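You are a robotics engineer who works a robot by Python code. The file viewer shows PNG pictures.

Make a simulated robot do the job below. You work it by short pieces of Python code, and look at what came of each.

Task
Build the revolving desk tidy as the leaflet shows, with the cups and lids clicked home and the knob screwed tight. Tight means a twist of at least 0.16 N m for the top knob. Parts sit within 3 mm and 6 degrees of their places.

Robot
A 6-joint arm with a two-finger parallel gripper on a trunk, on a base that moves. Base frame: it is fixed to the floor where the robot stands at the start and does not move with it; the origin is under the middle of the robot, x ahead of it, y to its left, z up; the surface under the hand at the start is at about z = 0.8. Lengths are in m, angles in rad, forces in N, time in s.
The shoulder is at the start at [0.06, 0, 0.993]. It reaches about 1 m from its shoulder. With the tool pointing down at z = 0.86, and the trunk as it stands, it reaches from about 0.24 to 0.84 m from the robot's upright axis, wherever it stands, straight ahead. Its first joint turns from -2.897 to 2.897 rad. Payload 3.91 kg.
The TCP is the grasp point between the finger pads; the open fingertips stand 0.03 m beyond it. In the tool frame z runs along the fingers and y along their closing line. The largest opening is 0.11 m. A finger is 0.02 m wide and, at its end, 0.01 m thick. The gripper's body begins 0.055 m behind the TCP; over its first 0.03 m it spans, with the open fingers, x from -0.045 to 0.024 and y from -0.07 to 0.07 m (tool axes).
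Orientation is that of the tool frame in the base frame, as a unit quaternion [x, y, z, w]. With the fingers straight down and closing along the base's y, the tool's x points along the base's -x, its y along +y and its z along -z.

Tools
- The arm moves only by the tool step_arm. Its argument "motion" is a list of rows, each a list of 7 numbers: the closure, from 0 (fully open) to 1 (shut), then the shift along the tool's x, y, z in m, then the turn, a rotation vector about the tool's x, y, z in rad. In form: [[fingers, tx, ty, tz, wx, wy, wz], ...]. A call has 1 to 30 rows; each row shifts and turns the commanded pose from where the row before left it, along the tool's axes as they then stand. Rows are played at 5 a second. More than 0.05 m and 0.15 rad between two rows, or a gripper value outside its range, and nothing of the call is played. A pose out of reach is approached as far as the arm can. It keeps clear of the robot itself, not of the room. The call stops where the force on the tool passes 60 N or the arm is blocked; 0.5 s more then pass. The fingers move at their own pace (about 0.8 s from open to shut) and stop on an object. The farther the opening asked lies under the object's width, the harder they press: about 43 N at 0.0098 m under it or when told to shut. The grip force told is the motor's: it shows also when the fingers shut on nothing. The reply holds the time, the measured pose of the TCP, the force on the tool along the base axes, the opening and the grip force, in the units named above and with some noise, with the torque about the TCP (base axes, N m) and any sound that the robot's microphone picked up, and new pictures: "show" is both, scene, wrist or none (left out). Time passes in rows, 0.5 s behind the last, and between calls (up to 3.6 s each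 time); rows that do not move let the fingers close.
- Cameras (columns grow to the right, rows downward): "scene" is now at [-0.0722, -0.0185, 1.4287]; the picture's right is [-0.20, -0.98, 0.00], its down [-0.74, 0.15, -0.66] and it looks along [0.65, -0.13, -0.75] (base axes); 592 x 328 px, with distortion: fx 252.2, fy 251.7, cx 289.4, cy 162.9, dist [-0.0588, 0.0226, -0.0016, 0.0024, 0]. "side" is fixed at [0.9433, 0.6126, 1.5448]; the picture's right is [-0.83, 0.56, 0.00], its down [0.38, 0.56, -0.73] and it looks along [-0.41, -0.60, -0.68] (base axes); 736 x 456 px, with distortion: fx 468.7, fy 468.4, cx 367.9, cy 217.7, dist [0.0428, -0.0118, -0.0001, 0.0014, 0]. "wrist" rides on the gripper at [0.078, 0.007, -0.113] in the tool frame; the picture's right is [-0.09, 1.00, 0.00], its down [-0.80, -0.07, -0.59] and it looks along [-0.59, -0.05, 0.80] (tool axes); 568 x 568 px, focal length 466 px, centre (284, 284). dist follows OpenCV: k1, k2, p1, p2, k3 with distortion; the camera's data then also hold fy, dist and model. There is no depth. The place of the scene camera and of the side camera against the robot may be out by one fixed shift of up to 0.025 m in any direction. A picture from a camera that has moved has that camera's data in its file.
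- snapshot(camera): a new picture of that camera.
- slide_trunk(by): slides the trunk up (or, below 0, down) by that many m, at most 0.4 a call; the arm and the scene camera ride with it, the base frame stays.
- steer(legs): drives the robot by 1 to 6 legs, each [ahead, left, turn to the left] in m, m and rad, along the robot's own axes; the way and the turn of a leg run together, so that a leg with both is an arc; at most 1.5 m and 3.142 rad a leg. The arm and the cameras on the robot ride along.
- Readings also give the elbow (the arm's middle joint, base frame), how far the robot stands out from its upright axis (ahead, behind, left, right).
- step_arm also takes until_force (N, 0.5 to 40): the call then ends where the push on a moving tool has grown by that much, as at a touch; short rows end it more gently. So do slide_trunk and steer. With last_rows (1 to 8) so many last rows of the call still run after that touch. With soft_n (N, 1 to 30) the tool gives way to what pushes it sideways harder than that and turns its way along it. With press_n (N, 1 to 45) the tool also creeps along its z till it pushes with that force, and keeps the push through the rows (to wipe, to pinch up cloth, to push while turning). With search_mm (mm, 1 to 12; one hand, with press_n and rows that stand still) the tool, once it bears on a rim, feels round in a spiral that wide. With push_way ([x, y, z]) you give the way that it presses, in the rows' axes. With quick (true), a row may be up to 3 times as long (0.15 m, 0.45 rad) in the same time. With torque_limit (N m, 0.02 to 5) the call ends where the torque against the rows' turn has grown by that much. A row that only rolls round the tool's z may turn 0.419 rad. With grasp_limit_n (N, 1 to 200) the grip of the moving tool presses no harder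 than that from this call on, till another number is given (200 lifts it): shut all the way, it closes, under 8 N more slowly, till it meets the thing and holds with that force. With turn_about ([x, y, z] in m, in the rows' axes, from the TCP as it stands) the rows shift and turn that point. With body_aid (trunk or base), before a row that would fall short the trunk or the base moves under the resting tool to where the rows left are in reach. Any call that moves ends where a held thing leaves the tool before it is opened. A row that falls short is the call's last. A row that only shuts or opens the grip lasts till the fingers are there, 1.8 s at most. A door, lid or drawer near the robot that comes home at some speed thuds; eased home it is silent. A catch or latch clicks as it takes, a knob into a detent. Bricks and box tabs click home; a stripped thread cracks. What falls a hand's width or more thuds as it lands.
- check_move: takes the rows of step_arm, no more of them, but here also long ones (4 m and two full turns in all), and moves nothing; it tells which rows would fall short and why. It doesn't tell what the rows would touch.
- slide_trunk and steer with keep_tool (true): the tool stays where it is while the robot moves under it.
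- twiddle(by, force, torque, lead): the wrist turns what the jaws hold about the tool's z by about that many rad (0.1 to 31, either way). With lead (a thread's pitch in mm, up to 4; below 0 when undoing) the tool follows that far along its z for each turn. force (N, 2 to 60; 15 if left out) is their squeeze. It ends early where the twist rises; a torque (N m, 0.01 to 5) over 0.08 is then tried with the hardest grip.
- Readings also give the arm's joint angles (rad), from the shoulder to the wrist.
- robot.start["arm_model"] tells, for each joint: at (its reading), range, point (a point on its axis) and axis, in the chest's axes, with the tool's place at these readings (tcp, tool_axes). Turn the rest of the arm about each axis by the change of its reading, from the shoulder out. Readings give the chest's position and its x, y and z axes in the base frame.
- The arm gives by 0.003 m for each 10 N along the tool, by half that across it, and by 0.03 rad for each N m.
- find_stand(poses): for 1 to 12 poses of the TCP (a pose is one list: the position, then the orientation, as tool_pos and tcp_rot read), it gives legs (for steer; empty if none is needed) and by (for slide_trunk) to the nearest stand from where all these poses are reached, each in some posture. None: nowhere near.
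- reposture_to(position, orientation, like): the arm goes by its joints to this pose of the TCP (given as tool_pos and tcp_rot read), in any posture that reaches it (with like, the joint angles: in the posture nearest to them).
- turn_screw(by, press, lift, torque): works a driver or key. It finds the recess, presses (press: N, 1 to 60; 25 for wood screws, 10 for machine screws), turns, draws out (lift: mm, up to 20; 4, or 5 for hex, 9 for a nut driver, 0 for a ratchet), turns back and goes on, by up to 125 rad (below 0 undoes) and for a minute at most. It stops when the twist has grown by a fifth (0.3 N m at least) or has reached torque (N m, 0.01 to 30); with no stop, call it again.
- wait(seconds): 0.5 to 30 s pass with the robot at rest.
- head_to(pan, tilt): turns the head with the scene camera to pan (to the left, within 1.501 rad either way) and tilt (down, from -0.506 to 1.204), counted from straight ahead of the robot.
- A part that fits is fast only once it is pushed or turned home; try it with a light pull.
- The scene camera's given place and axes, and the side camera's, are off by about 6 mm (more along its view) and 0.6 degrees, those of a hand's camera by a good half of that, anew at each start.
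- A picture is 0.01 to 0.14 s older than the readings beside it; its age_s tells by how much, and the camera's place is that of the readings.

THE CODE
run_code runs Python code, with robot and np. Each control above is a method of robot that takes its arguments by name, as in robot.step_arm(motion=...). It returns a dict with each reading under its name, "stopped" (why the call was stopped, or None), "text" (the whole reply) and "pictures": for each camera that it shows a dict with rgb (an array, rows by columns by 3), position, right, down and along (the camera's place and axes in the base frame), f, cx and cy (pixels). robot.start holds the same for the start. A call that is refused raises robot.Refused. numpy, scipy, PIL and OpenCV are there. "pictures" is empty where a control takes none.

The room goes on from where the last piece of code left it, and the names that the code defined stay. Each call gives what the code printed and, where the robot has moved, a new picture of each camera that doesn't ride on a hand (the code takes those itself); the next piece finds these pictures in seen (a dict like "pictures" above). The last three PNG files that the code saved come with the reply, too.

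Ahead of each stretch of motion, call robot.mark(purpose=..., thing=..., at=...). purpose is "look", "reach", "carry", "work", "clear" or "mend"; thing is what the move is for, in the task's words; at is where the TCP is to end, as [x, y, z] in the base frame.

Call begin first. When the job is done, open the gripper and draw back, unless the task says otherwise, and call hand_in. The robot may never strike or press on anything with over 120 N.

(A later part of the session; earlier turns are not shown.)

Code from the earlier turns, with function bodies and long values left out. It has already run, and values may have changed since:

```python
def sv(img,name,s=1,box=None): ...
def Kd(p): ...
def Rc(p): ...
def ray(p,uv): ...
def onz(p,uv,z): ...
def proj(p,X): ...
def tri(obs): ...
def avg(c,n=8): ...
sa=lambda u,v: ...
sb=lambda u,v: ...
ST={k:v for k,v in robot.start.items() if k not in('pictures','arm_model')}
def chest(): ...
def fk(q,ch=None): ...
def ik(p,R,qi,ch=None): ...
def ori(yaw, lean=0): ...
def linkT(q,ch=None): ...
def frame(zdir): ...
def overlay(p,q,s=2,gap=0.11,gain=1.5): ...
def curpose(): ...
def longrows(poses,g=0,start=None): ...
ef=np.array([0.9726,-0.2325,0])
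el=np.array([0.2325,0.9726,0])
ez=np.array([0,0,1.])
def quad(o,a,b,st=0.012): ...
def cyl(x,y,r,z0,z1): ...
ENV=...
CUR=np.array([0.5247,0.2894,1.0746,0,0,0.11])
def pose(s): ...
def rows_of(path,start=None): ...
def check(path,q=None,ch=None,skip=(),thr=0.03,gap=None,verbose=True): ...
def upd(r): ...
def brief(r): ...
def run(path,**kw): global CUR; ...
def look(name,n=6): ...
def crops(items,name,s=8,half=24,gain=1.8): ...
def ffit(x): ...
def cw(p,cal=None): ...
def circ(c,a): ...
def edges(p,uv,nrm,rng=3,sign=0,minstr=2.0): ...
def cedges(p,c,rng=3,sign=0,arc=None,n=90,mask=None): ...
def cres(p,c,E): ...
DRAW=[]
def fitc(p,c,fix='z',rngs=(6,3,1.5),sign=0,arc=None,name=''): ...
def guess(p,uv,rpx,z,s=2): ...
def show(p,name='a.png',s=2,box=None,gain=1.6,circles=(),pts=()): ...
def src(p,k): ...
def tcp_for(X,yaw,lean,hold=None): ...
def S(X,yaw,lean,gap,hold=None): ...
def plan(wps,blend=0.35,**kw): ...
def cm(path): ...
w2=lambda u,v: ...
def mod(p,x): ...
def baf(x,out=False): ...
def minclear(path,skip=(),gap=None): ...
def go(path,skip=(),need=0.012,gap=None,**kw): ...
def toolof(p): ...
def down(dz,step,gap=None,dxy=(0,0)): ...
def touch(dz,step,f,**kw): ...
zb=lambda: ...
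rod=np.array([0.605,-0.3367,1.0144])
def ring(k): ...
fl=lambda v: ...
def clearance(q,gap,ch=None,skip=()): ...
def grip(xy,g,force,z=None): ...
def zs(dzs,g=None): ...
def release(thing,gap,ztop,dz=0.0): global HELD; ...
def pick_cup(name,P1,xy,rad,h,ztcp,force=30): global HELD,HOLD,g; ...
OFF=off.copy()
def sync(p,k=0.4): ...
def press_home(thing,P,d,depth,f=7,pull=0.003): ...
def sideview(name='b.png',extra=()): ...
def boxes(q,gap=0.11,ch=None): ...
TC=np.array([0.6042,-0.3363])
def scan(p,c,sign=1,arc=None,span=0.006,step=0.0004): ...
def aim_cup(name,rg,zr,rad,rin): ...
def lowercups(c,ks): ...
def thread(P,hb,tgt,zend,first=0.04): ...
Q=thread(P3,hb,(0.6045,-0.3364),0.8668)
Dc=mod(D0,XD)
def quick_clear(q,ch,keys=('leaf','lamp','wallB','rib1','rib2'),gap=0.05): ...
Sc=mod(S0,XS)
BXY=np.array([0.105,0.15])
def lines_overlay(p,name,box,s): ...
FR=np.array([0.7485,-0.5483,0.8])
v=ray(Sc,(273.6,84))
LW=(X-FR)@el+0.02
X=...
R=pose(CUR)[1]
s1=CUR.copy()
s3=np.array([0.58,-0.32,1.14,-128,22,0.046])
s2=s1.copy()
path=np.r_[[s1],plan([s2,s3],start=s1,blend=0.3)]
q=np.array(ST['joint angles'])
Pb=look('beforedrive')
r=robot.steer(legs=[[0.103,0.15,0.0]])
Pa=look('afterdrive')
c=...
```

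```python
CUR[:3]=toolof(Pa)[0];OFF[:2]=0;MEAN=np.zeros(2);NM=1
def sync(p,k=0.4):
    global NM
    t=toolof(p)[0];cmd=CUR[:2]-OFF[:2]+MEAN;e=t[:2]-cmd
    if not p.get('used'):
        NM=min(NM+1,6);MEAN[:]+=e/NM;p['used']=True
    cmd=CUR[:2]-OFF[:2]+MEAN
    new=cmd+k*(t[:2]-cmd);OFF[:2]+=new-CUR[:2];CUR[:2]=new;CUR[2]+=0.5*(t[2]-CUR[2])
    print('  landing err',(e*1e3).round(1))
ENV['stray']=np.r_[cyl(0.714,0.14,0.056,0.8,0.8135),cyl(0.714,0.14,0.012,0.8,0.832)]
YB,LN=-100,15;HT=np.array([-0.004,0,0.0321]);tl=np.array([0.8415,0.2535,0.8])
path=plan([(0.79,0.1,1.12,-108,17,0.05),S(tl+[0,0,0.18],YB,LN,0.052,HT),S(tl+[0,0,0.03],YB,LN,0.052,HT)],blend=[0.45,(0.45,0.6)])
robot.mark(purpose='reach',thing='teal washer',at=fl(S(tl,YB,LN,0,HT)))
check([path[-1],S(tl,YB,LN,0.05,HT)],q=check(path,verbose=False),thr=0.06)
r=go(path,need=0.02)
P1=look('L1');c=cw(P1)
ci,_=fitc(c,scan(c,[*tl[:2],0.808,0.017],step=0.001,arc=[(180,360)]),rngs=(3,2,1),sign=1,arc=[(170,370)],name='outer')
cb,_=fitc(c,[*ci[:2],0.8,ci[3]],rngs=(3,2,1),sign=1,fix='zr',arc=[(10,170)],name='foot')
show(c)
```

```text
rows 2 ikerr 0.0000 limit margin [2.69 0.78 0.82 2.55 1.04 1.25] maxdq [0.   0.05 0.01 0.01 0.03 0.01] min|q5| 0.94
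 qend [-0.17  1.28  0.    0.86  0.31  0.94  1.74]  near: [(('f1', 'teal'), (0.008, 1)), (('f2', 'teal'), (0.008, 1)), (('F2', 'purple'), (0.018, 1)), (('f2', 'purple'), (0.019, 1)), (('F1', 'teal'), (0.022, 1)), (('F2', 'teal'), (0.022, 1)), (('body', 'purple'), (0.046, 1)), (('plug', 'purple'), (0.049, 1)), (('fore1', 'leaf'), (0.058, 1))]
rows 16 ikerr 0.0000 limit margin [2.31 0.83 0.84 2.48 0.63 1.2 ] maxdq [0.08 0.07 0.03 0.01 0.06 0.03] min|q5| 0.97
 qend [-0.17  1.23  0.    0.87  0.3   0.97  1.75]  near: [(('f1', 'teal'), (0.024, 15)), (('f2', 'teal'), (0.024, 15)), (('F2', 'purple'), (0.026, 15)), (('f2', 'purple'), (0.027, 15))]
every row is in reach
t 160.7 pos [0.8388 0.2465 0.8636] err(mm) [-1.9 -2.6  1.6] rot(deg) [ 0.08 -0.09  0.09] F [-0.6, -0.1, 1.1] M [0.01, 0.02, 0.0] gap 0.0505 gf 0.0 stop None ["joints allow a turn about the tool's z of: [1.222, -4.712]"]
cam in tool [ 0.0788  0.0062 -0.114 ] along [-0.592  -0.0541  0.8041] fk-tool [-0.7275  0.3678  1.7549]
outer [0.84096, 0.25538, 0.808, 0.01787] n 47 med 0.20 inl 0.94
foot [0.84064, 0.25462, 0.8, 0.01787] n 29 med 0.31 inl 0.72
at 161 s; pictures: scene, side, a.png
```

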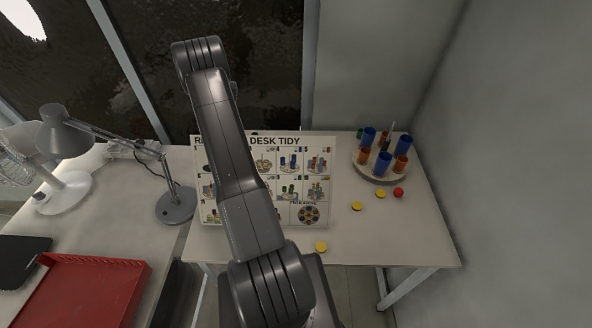

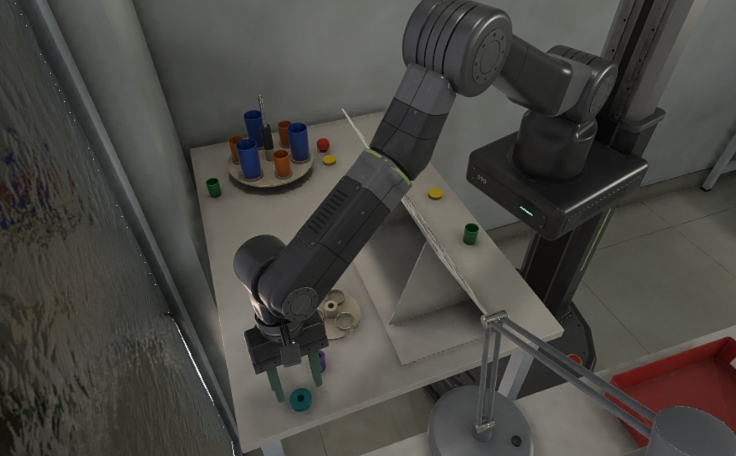

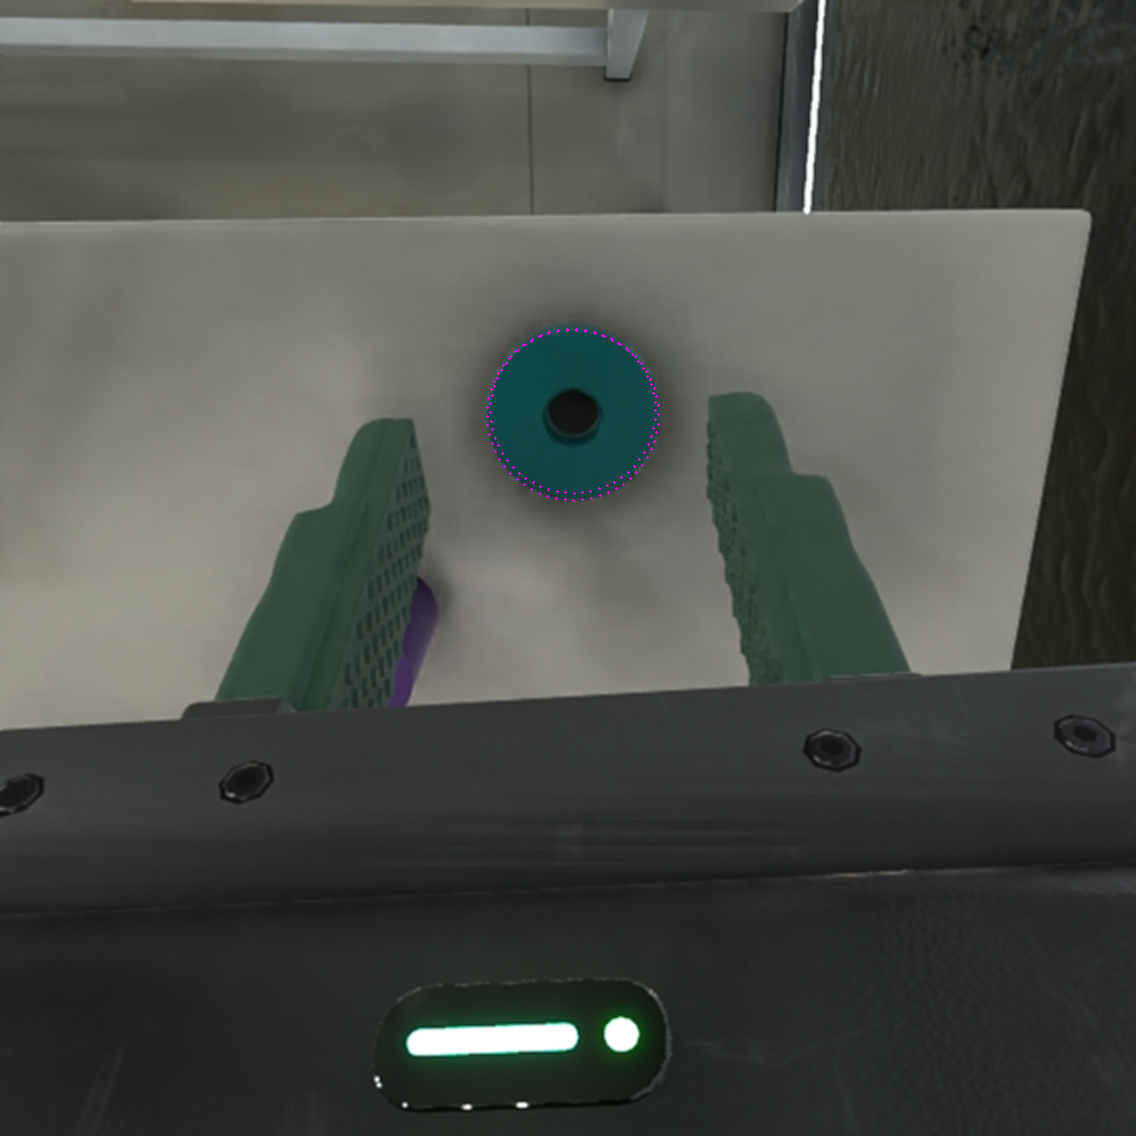

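```python
sync(P1);g=0.024
e=S((*ci[:2],0.8012),YB,LN,0.05,HT)
r=grip(e[:2],g,30,e[2]);assert 0.032<r['finger_gap']<0.038
P2=look('L2');c=cw(P2);t,R=toolof(P2)
ci,_=fitc(c,scan(c,[*ci[:3],0.018],arc=[(180,360)]),rngs=(3,2,1),sign=1,fix='zr',arc=[(200,340)],name='outer')
ch_,_=fitc(c,[*ci[:3],0.0061],rngs=(3,2,1),sign=1,fix='zr',arc=[(20,160)],name='hole');show(c,'b.png',s=4,box=(180,140,400,330))
HOLD=R.T@(np.array([*ci[:2],0.8])-t);print(HOLD);HELD=(0.018,0.008);ENV.pop('teal');sync(P2)
h0=CUR[:3]+pose(CUR)[1]@HOLD;Y2=-110
path=plan([S((h0[0],h0[1],1.06),YB,LN,g),S((0.73,-0.13,1.075),-105,LN,g),S(rod+[0,0,0.055],Y2,LN,g),S(rod+[0,0,0.008],Y2,LN,g)],blend=[(0.5,0.35),0.45,(0.2,0.7)],acc=0.35)
robot.mark(purpose='carry',thing='teal washer',at=fl(tcp_for((*rod[:2],0.932),Y2,LN)))
r=go(path,gap=0.036,need=0.007)
P3=look('L3');c=cw(P3);t,R=toolof(P3);hb=t+R@HOLD;print(hb)
fitc(c,[*hb[:2],hb[2]+0.008,0.018],rngs=(3,2,1),fix='zr',arc=[(200,340)],name='outer')
lowercups(c,(0,1,2))
show(c,pts=[rod],circles=[[*rod[:2],0.932,0.012]])
```

```text
landing err [-2.5 -2.3]
t 163.5 pos [0.8392 0.2499 0.8315] err(mm) [-1.  -1.1 -1.7] rot(deg) [-0.14  0.19 -0.04] F [1.2, 0.3, 0.1] M [0.03, 0.0, 0.01] gap 0.0348 gf 25.9 stop None ['mean force: [0.16, 0.32, -0.05]', "joints allow a turn about the tool's z of: [1.222, -4.712]"]
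cam in tool [ 0.0789  0.0065 -0.1133] along [-0.5913 -0.0525  0.8047] fk-tool [-0.6836  0.0229  2.1753]
outer [0.83954, 0.2551, 0.808, 0.018] n 33 med 0.21 inl 1.00
hole [0.83913, 0.25463, 0.808, 0.0061] n 27 med 0.22 inl 0.96
[-0.0035 -0.      0.0322]
  landing err [-1.8 -1.2]
rows 23 ikerr 0.0000 limit margin [2.05 0.79 0.69 2.56 0.45 1.18] maxdq [0.07 0.07 0.05 0.01 0.07 0.06] min|q5| 0.95
 qend [0.81 1.01 0.   0.75 0.23 1.5  1.08]  near: [(('held', 'rod'), (0.008, 22)), (('f1', 'rod'), (0.016, 22)), (('f2', 'rod'), (0.016, 22)), (('F2', 'purple'), (0.023, 0)), (('f2', 'purple'), (0.026, 0))]
every row is in reach
t 169.1 pos [ 0.6065 -0.343   1.053 ] err(mm) [ 3.2 -1.6 -1.4] rot(deg) [ 0.08 -0.12  0.19] F [-0.4, -0.1, 0.0] M [-0.02, -0.02, -0.02] gap 0.0348 gf 25.0 stop None ["joints allow a turn about the tool's z of: [1.92, -4.014]"]
cam in tool [ 0.0776  0.0063 -0.1135] along [-0.5917 -0.0525  0.8044] fk-tool [-0.8787  0.8235 -2.4513]
[ 0.6077 -0.338   1.0203]
outer [0.60781, -0.33819, 1.02833, 0.018] n 34 med 0.14 inl 1.00
cup0 [0.67129, -0.3003, 0.9208, 0.02228] n 90 med 0.09 inl 1.00
    off [0.6 0.2]
cup1 [0.60625, -0.26061, 0.8908, 0.01725] n 90 med 0.10 inl 1.00
    off [-0.2  0.2]
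cup2 [0.53819, -0.29672, 0.9208, 0.02271] n 65 med 0.22 inl 0.88
    off [-1.8 -0.1]
at 169 s; pictures: scene, side, b.png, a.png
```

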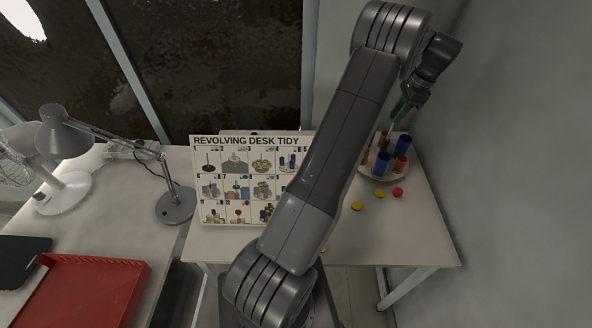

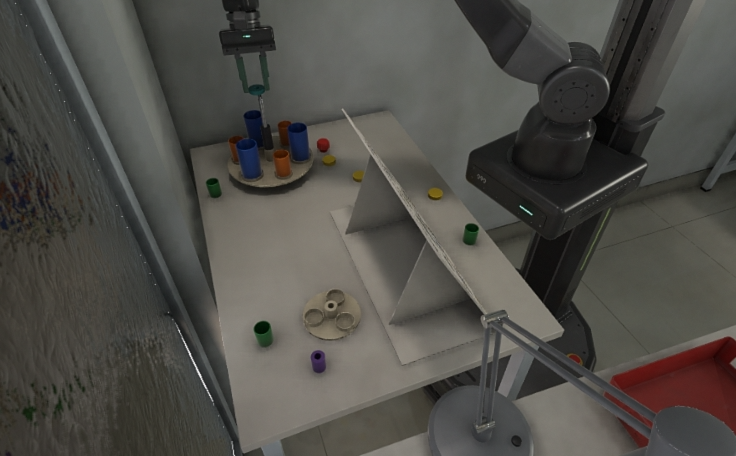

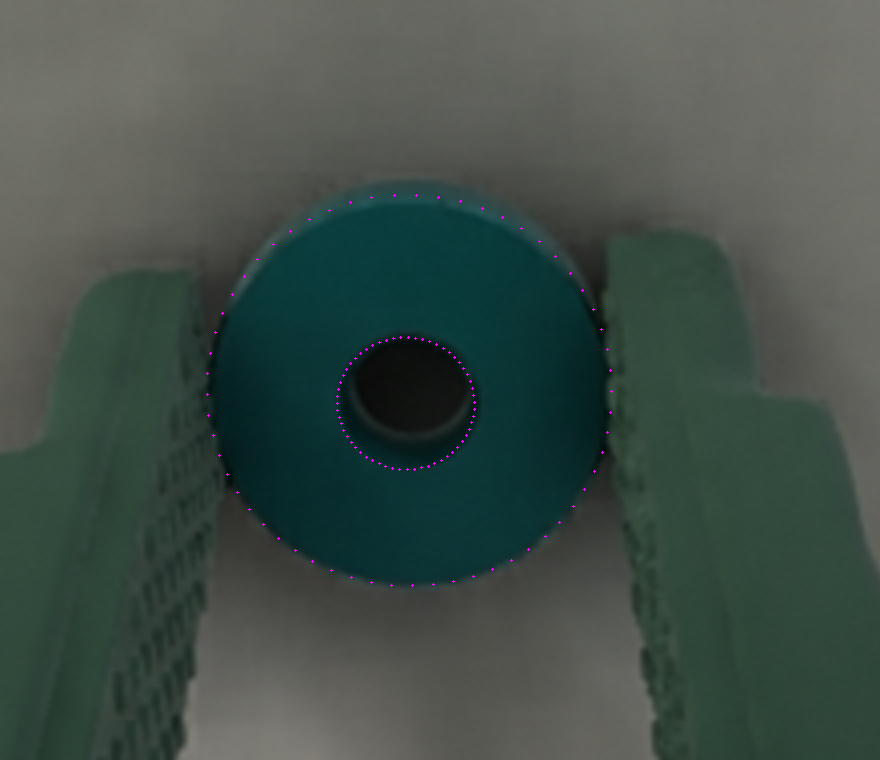

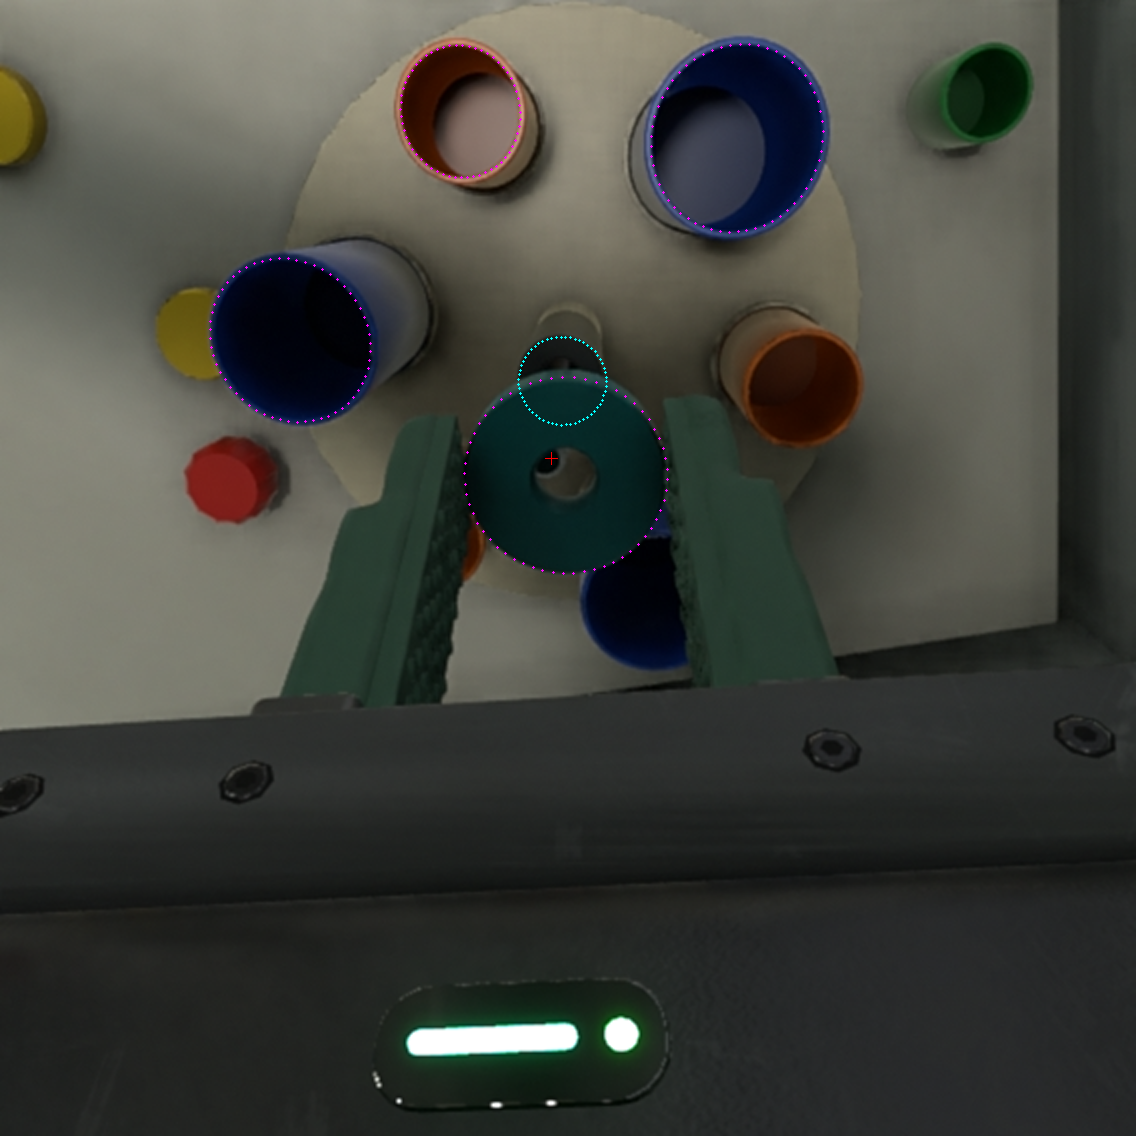

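```python
rod=np.array([0.6042,-0.3363,1.0146])
CUR[3]+=0.15
MEAN+=np.array([0.0013,-0.0005])
def thread(P,hb,tgt,zend,first=0.03,k=0.45):
    sync(P,k);t=toolof(P)[0]
    dxy=t[:2]+np.array(tgt)-hb[:2]-CUR[:2]
    p0=down(0.001,0.001,dxy=dxy)
    r=run(np.r_[p0,down(first,0.005,dxy=dxy)],until_force=7)
    assert not r['stopped']
    f=np.array(r['ft_force'][:2]);f=f if np.linalg.norm(f)>1.5 else f*0
    e0=CUR+[*(f*0.00025),-0.005,0,0,0]
    e=e0.copy();e[2]=CUR[2]-(zb()-zend-0.006)
    if e[2]<e0[2]-0.005:
        r=run(plan([e0,e],v=0.018,blend=0.01),soft_n=3)
        assert not r['stopped']
    r=touch(zb()-zend+0.008,0.002,4)
    Q=look('set');t,R=toolof(Q);print('bottom',t+R@HOLD);CUR[2]=t[2];return Q
Q=thread(P3,hb,(0.6041,-0.3363),0.932)
c=cw(Q);show(c,pts=[rod])
```

```text
landing err [ 0.8 -1.3]
t 170.9 pos [ 0.6027 -0.3421  1.0244] err(mm) [ 0.3 -1.   1. ] rot(deg) [0.1  0.04 0.06] F [-0.8, 0.6, 0.3] M [-0.02, 0.04, -0.02] gap 0.0348 gf 25.8 stop None ["joints allow a turn about the tool's z of: [1.92, -4.014]"]
t 172.3 pos [ 0.6016 -0.3402  0.9711] err(mm) [-0.8  0.9  1.1] rot(deg) [ 0.08 -0.12  0.04] F [-0.6, -0.8, 0.1] M [0.0, 0.03, -0.01] gap 0.0348 gf 26.0 stop None ["joints allow a turn about the tool's z of: [1.92, -4.014]"]
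t 174.6 pos [ 0.6031 -0.3413  0.9609] err(mm) [ 0.7 -0.2  4.9] rot(deg) [ 0.01 -0.02  0.05] F [-2.1, -1.5, 0.5] M [-0.06, 0.03, 0.01] gap 0.0348 gf 26.1 stop stopped in row 8: the force on the tool changed by as much as was asked; the commanded pose now lies on the row's line, as far along as the tool got ["joints allow a turn about the tool's z of: [1.92, -4.014]", "stopped in row 8: the force on the tool changed by as much as was asked; the commanded pose now lies on the row's line, as far along as the tool got"]
cam in tool [ 0.0789  0.0061 -0.1137] along [-0.591  -0.0523  0.8049] fk-tool [-0.3549  0.362  -1.3051]
bottom [ 0.6044 -0.3361  0.9287]
at 175 s; pictures: scene, side, a.png
```

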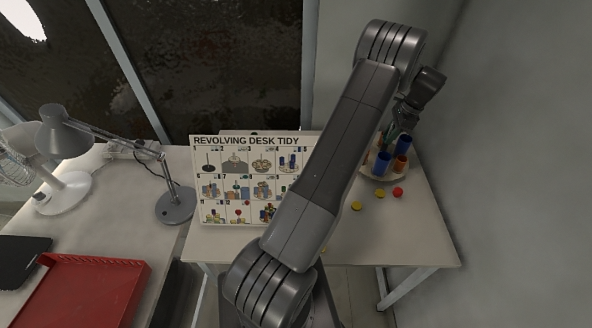

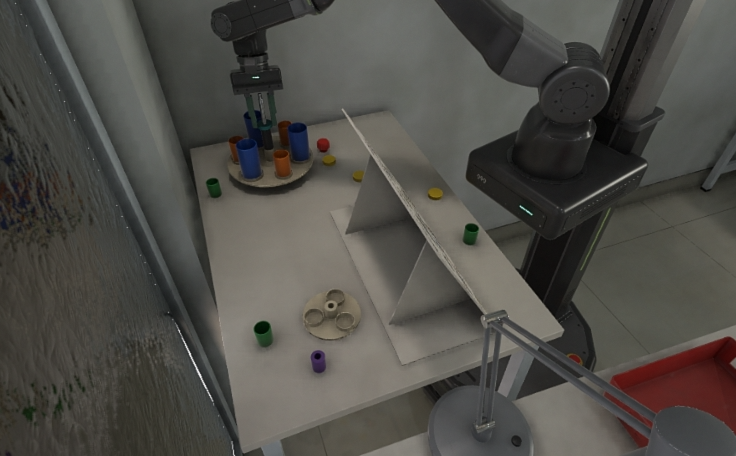

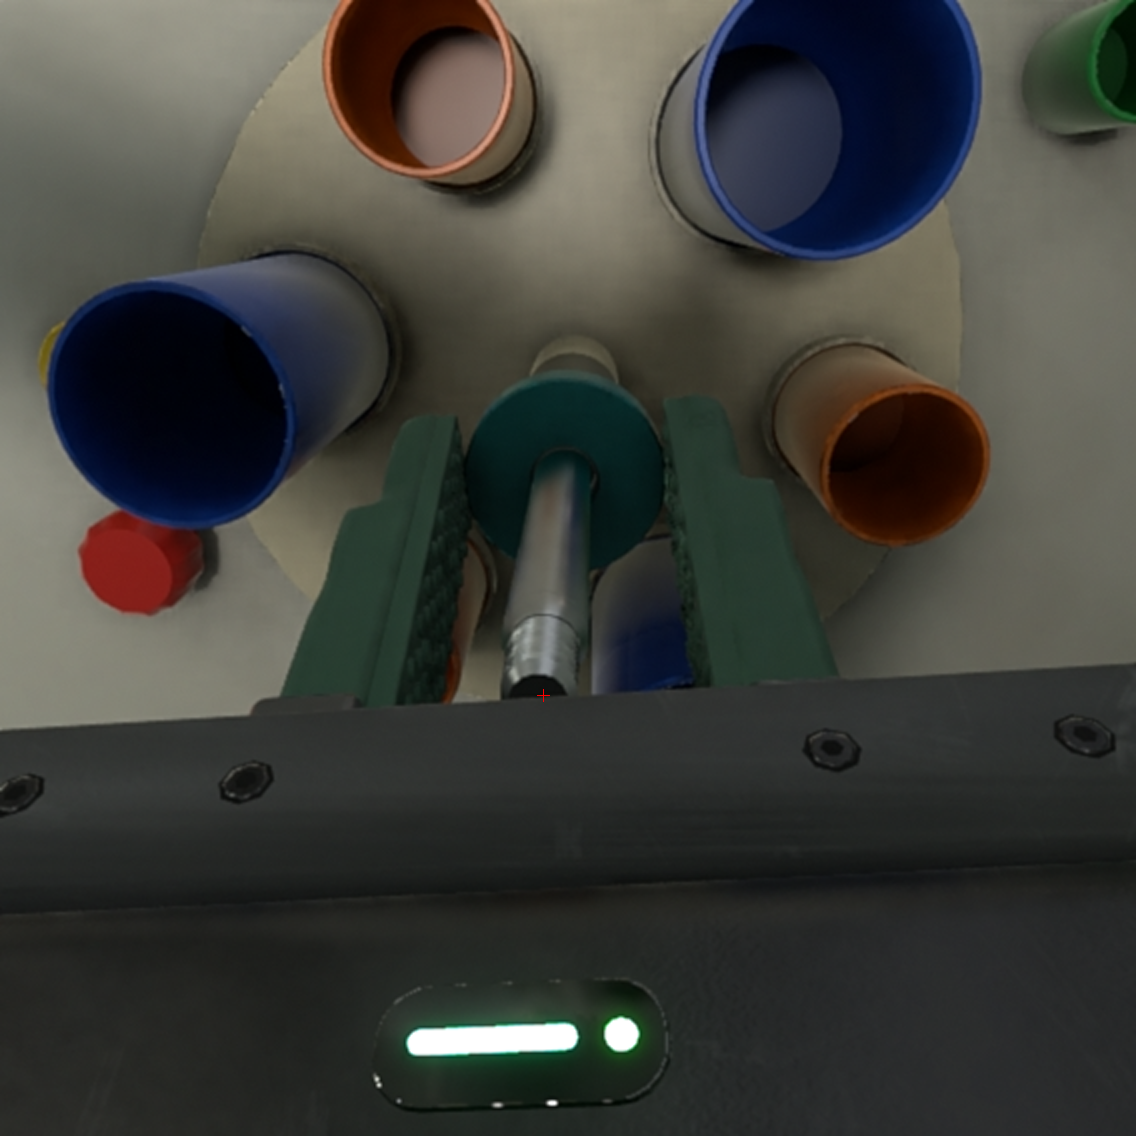

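```python
r=release('teal washer',0.048,1.07)
ENV['stack']=np.r_[cyl(*TC,0.012,0.867,0.93),cyl(*TC,0.018,0.93,0.938)]
YB,LN=-73.5,15;HS=np.array([-0.002,0,0.028]);st=np.array([0.714,0.1405,0.819])
path=plan([(CUR[0]+0.005,CUR[1]+0.01,1.095,-108,LN,0.046),(0.72,-0.1,1.09,-90,LN,0.044),S(st+[0.02,0,0.23],YB,LN,0.042,HS),S(st+[0,0,0.03],YB,LN,0.042,HS)],blend=[(0.9,0.2),0.45,(0.4,0.5)])
robot.mark(purpose='reach',thing='small tray',at=fl(S(st,YB,LN,0,HS)))
check([path[-1],S(st,YB,LN,0.042,HS)],q=check(path,verbose=False),thr=0.06)
r=go(path,need=0.012)
P1=look('M1');c=cw(P1)
ci,_=fitc(c,scan(c,[*st[:2],0.83,0.0061],step=0.001),rngs=(3,2,1),sign=1,name='hole')
ct,_=fitc(c,[*ci[:2],0.804,0.056],rngs=(5,2,1),name='plate')
show(c)
```

```text
t 176.3 pos [ 0.6063 -0.3418  1.0692] err(mm) [ 3.9 -0.7 -0.8] rot(deg) [ 0.01 -0.02  0.05] F [-0.3, -0.3, -0.1] M [0.0, 0.05, 0.01] gap 0.0477 gf 0.1 stop None ["joints allow a turn about the tool's z of: [1.92, -4.014]"]
rows 2 ikerr 0.0000 limit margin [2.85 0.95 1.22 2.54 1.08 1.91] maxdq [0.   0.06 0.01 0.01 0.04 0.02] min|q5| 0.89
 qend [-0.01  1.11  0.    1.25  0.32  0.89  1.07]  near: [(('f1', 'stray'), (0.009, 1)), (('f2', 'stray'), (0.009, 1)), (('F2', 'stray'), (0.019, 1)), (('F1', 'stray'), (0.02, 1)), (('fore1', 'leaf'), (0.056, 1)), (('F1', 'purple'), (0.06, 1))]
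rows 17 ikerr 0.0000 limit margin [2.07 1.01 0.71 2.55 0.46 1.81] maxdq [0.08 0.07 0.06 0.01 0.09 0.03] min|q5| 0.93
 qend [-0.01  1.05  0.    1.26  0.31  0.93  1.09]  near: [(('f1', 'stray'), (0.016, 16)), (('f2', 'stray'), (0.016, 16))]
every row is in reach
t 180.8 pos [0.7162 0.1352 0.8753] err(mm) [ 0.7 -0.2 -1.3] rot(deg) [-0.17 -0.38 -0.14] F [0.5, -0.8, 0.1] M [0.0, 0.0, -0.02] gap 0.0418 gf 0.1 stop None ["joints allow a turn about the tool's z of: [1.92, -4.014]"]
cam in tool [ 0.0795  0.0076 -0.1138] along [-0.5898 -0.056   0.8056] fk-tool [-1.4332  0.8773 -0.1058]
hole [0.7136, 0.13994, 0.83, 0.00602] n 80 med 0.15 inl 0.86
plate [0.71367, 0.1403, 0.804, 0.05501] n 68 med 0.18 inl 0.91
at 181 s; pictures: scene, side, a.png
```

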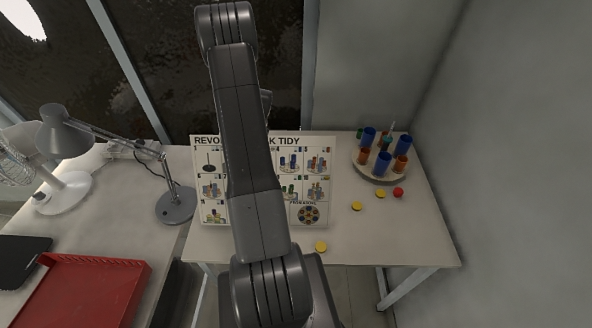

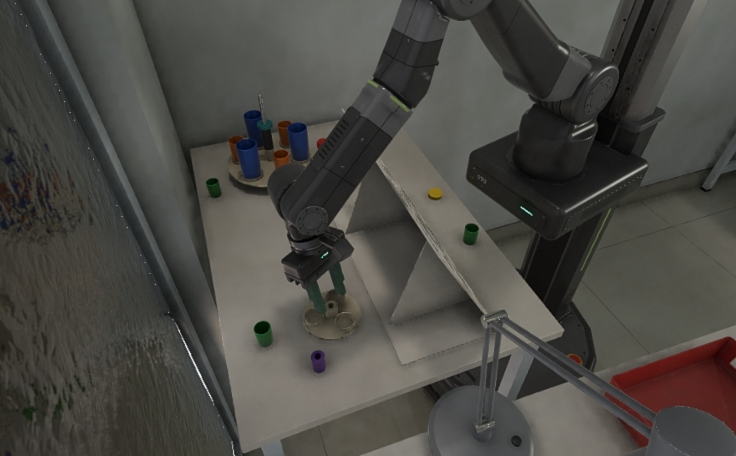

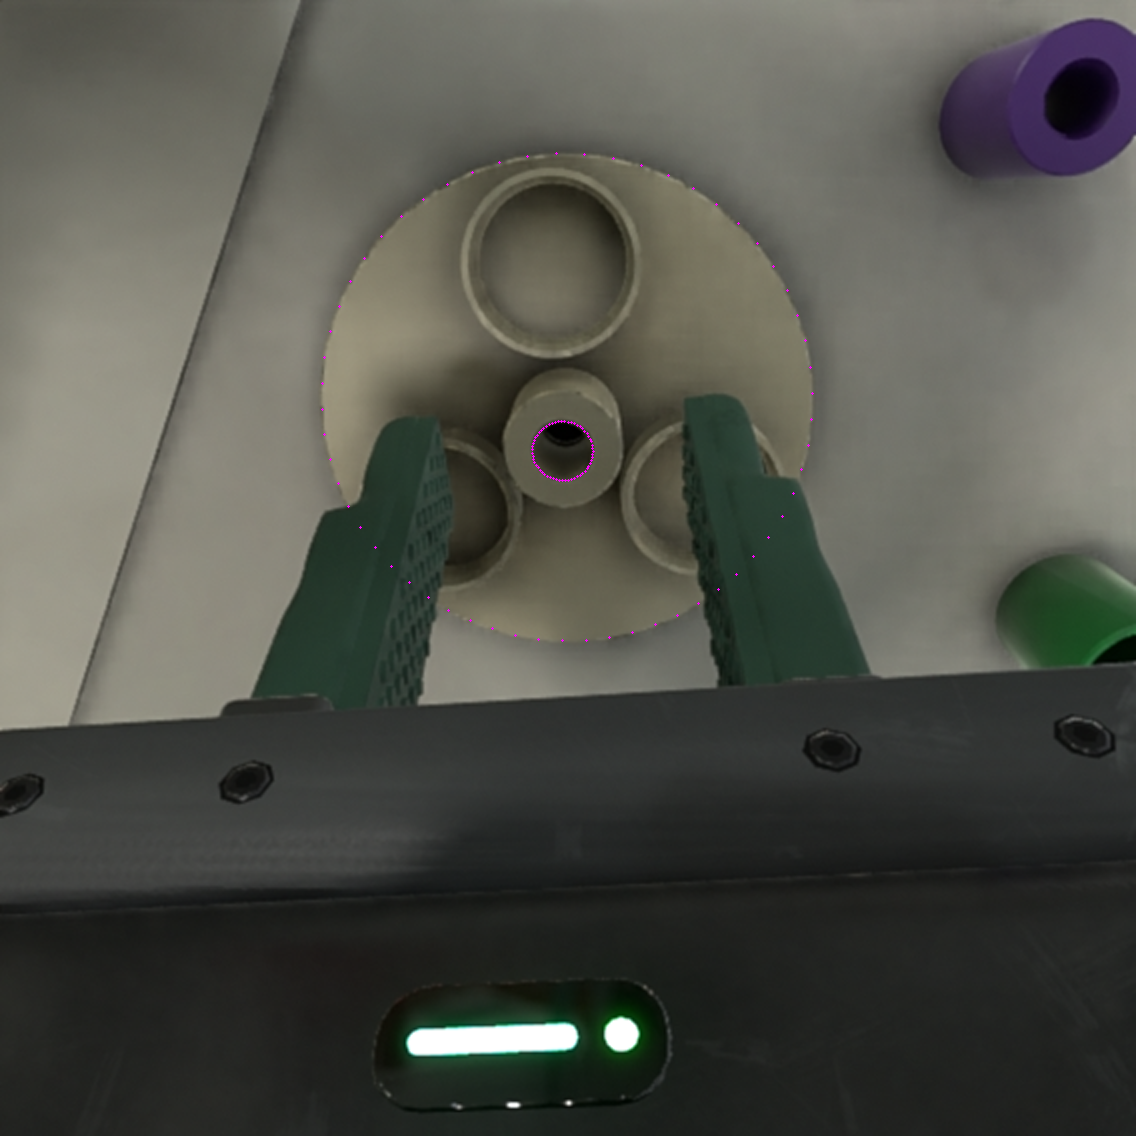

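```python
a,_=fitc(c,guess(c,(551,262),91,0.8135),rngs=(2,1,1),sign=-1,arc=[(180,360)],name='ring outer')
b,_=fitc(c,[*a[:3],a[3]-0.0015],rngs=(1.5,1),sign=1,arc=[(180,360)],name='ring inner')
fitc(c,[*a[:2],0.804,0.016],rngs=(3,2,1),sign=1,arc=[(-20,200)],name='ring floor')
v=a[:2]-ci[:2];print(np.linalg.norm(v),np.degrees(np.arctan2(v[1],v[0])));A0=np.degrees(np.arctan2(v[1],v[0]))
pf,_=fitc(c,scan(c,[0.787,0.218,0.8,0.0118],arc=[(130,260)],sign=1,step=0.001),rngs=(3,2,1),fix='zr',arc=[(130,260)],name='purple foot')
for z in (0.832,0.835,0.838): fitc(c,guess(c,(1081,98),35,z),rngs=(4,2,1),sign=1,name='purple hole')
show(c,'b.png')
sync(P1);g=0.011
e=S((*ci[:2],0.821),YB,LN,0.042,HS)
r=grip(e[:2],g,40,e[2]);assert 0.02<r['finger_gap']<0.026
P2=look('M2');c=cw(P2);t,R=toolof(P2)
ci,_=fitc(c,scan(c,[*ci[:3],0.0061]),rngs=(3,2,1),sign=1,name='hole')
ct,_=fitc(c,[*ci[:2],0.804,0.055],rngs=(4,2,1),name='plate');DRAW.clear()
HOLD=R.T@(np.array([*(ci[:2]+ct[:2])/2,0.8])-t);print(HOLD);HELD=(0.055,0.014);ENV.pop('stray');sync(P2)
h0=CUR[:3]+pose(CUR)[1]@HOLD;Y2=YB+(148.4-A0);print(Y2)
path=plan([S((h0[0]+0.005,h0[1],0.9),YB,LN,g),S((0.745,0.09,1.06),YB,LN,g),S((0.71,-0.13,1.075),-55,LN,g),S(rod+[0,0,0.055],Y2,LN,g),S(rod+[0,0,0.008],Y2,LN,g)],blend=[0.4,0.45,0.45,(0.2,0.7)],acc=0.35)
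robot.mark(purpose='carry',thing='small tray',at=fl(tcp_for((*rod[:2],0.938),Y2,LN)))
r=go(path,gap=0.024,need=0.007)
P3=look('M3');c=cw(P3);t,R=toolof(P3);hb=t+R@HOLD;print(hb)
fitc(c,[*hb[:2],hb[2]+0.03,0.0061],rngs=(3,2,1),sign=1,name='hole')
fitc(c,[*hb[:2],hb[2]+0.004,0.055],rngs=(3,2,1),name='plate')
lowercups(c,(1,2,3))
show(c,pts=[rod])
```

```text
ring outer [0.70411, 0.17272, 0.8135, 0.01825] n 45 med 0.08 inl 1.00
ring inner [0.70407, 0.17286, 0.8135, 0.01688] n 45 med 0.07 inl 1.00
ring floor [0.70506, 0.17267, 0.804, 0.01642] n 41 med 0.18 inl 0.93
0.034125825040946516 106.13636833757461
purple foot [0.78701, 0.21886, 0.8, 0.0118] n 33 med 0.13 inl 0.97
purple hole [0.78803, 0.21931, 0.832, 0.00622] n 82 med 0.13 inl 0.95
purple hole [0.78669, 0.21877, 0.835, 0.00611] n 82 med 0.13 inl 0.95
purple hole [0.78536, 0.21823, 0.838, 0.00601] n 82 med 0.13 inl 0.95
  landing err [0.4 0. ]
t 182.8 pos [0.7158 0.1339 0.8474] err(mm) [ 0.7 -0.9 -1.2] rot(deg) [-0.19 -0.22 -0.12] F [0.4, -0.2, 0.3] M [-0.03, 0.03, 0.0] gap 0.0223 gf 43.0 stop None ['mean force: [-0.28, -0.15, 0.16]', "joints allow a turn about the tool's z of: [1.92, -4.014]"]
cam in tool [ 0.0791  0.0066 -0.1138] along [-0.5905 -0.0532  0.8053] fk-tool [-1.8935  0.2878  0.7955]
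hole [0.71305, 0.14127, 0.83, 0.00619] n 67 med 0.11 inl 0.97
plate [0.71316, 0.14126, 0.804, 0.05486] n 62 med 0.19 inl 0.92
[-0.0052  0.0001  0.048 ]
  landing err [ 0.  -0.6]
-31.236368337574604
rows 19 ikerr 0.0000 limit margin [2.15 0.98 0.54 2.54 0.22 1.86] maxdq [0.07 0.07 0.07 0.04 0.1  0.14] min|q5| 0.91
 qend [ 0.71  1.08  0.    0.61 -0.04  1.71 -0.17]  near: [(('held', 'rod'), (0.008, 18)), (('f1', 'rod'), (0.026, 18)), (('f2', 'rod'), (0.026, 18))]
every row is in reach
t 187.7 pos [ 0.6129 -0.3398  1.0692] err(mm) [ 2.4  0.4 -1.1] rot(deg) [-0.05  0.06 -0.36] F [0.0, 1.5, -0.8] M [0.02, -0.02, -0.01] gap 0.0223 gf 43.5 stop None ["joints allow a turn about the tool's z of: [3.142, -2.793]"]
cam in tool [ 0.0794  0.0056 -0.1134] along [-0.5915 -0.0514  0.8046] fk-tool [-0.9621 -0.7654 -0.3385]
[ 0.6057 -0.3362  1.0215]
hole [0.60585, -0.33634, 1.05147, 0.00618] n 90 med 0.09 inl 1.00
plate [0.60582, -0.33618, 1.02547, 0.05486] n 58 med 0.28 inl 0.84
cup1 [0.6061, -0.25951, 0.8908, 0.01784] n 47 med 0.12 inl 0.96
    off [-0.3  1.3]
cup2 [0.53815, -0.29633, 0.9208, 0.02219] n 47 med 0.04 inl 1.00
    off [-1.8  0.3]
cup3 [0.5362, -0.37254, 0.8908, 0.0171] n 46 med 0.06 inl 1.00
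    off [-1.5 -0.4]
at 188 s; pictures: scene, side, b.png, a.png
```

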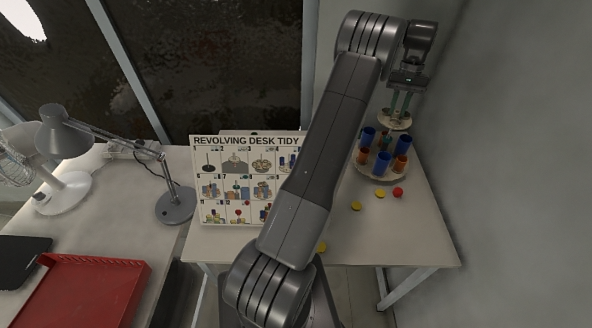

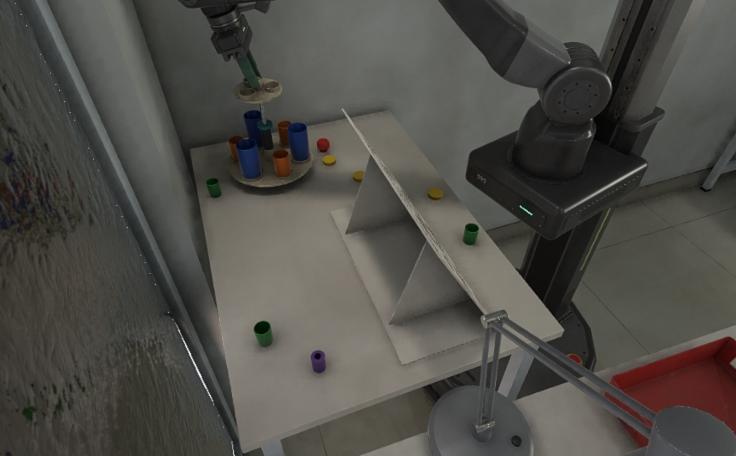

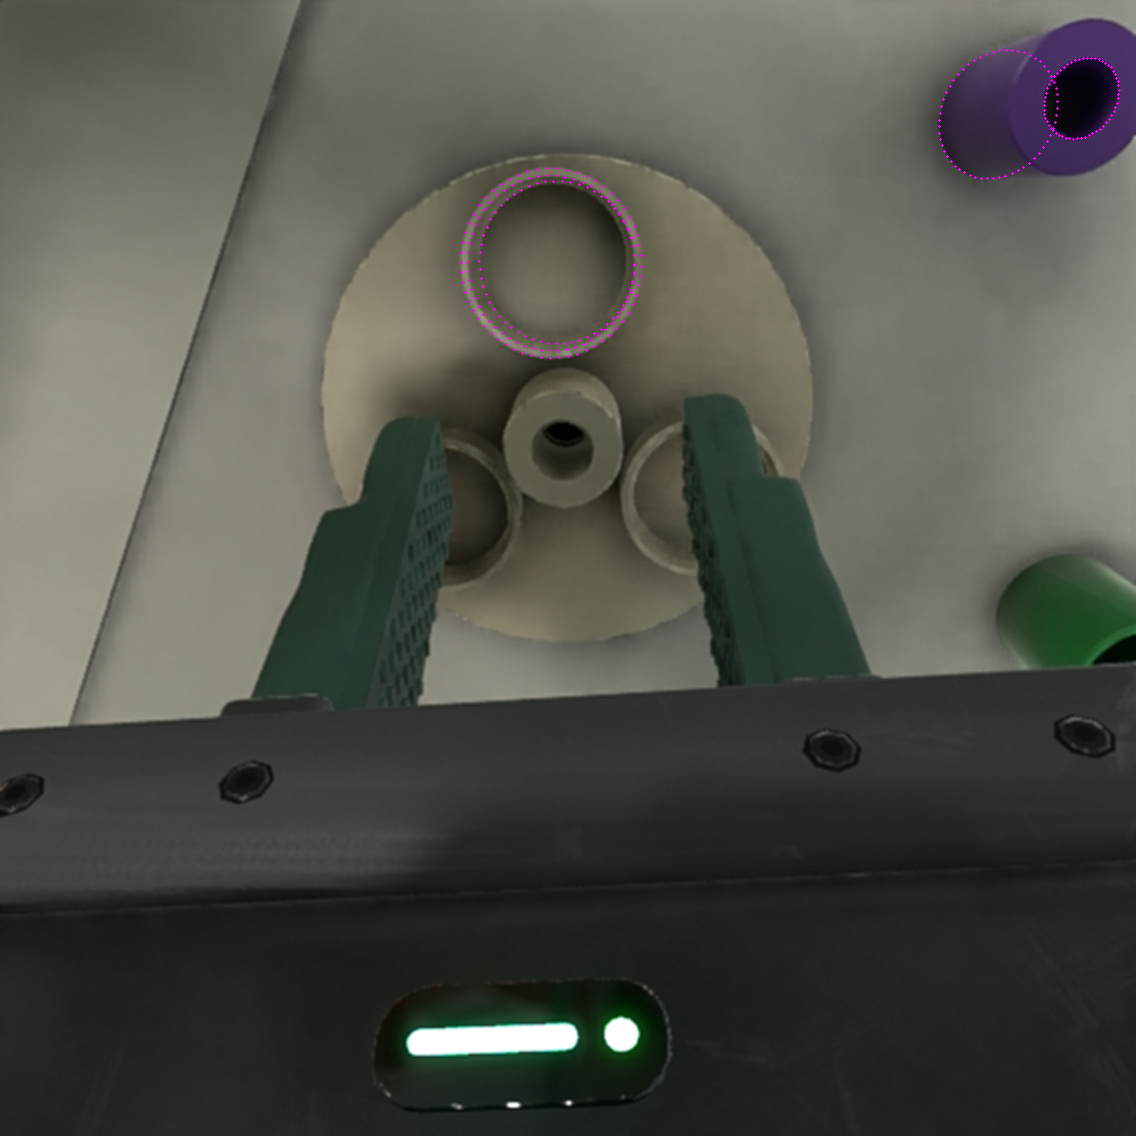

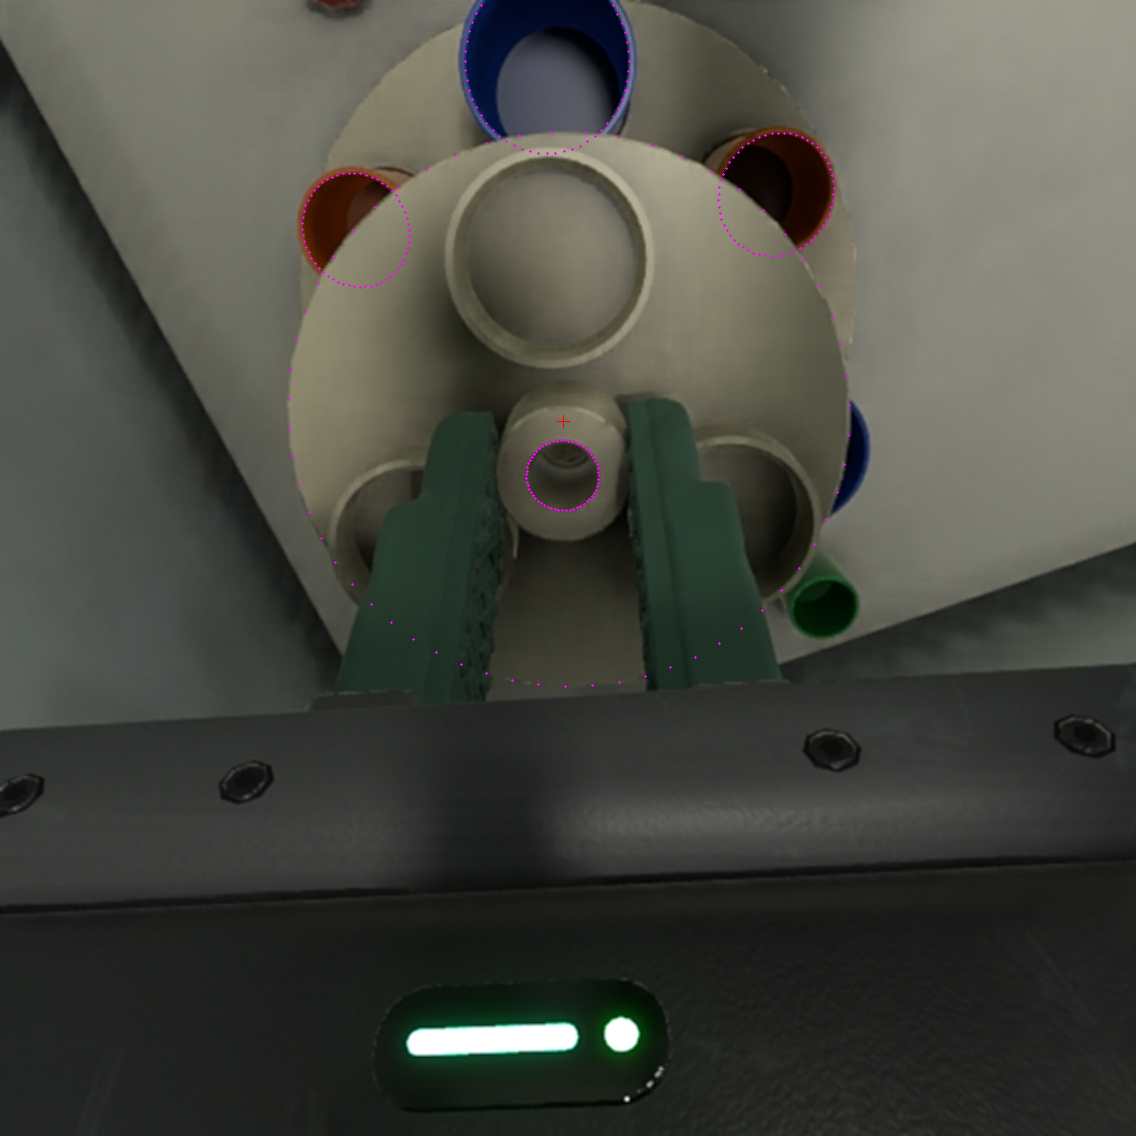

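```python
Q=thread(P3,hb,(0.6039,-0.3362),0.9375)
c=cw(Q);show(c,pts=[rod],s=1.5)
```

```text
landing err [ 1.6 -0.2]
t 189.5 pos [ 0.6096 -0.3398  1.0411] err(mm) [-0.7  0.3  1.4] rot(deg) [0.01 0.03 0.11] F [-4.2, 0.1, 0.5] M [0.0, 0.15, 0.01] gap 0.0223 gf 42.8 stop None ["joints allow a turn about the tool's z of: [3.142, -2.793]"]
t 191.0 pos [ 0.611  -0.3394  0.9934] err(mm) [1.8 0.7 2.2] rot(deg) [-0.01 -0.08  0.21] F [-0.6, -0.1, -0.8] M [0.01, 0.03, -0.01] gap 0.0223 gf 43.1 stop None ["joints allow a turn about the tool's z of: [3.142, -2.793]"]
t 192.8 pos [ 0.6091 -0.3408  0.9853] err(mm) [-0.1 -0.7  8.1] rot(deg) [-0.01 -0.08  0.21] F [-1.2, 0.0, 1.9] M [0.01, 0.01, -0.02] gap 0.0223 gf 42.6 stop stopped in row 6: the force on the tool changed by as much as was asked; the commanded pose now lies on the row's line, as far along as the tool got ["joints allow a turn about the tool's z of: [3.142, -2.793]", "stopped in row 6: the force on the tool changed by as much as was asked; the commanded pose now lies on the row's line, as far along as the tool got"]
cam in tool [ 0.0794  0.0067 -0.1163] along [-0.592  -0.0526  0.8042] fk-tool [0.6624 0.3071 0.5916]
bottom [ 0.6028 -0.3369  0.9386]
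at 193 s; pictures: scene, side, a.png
```

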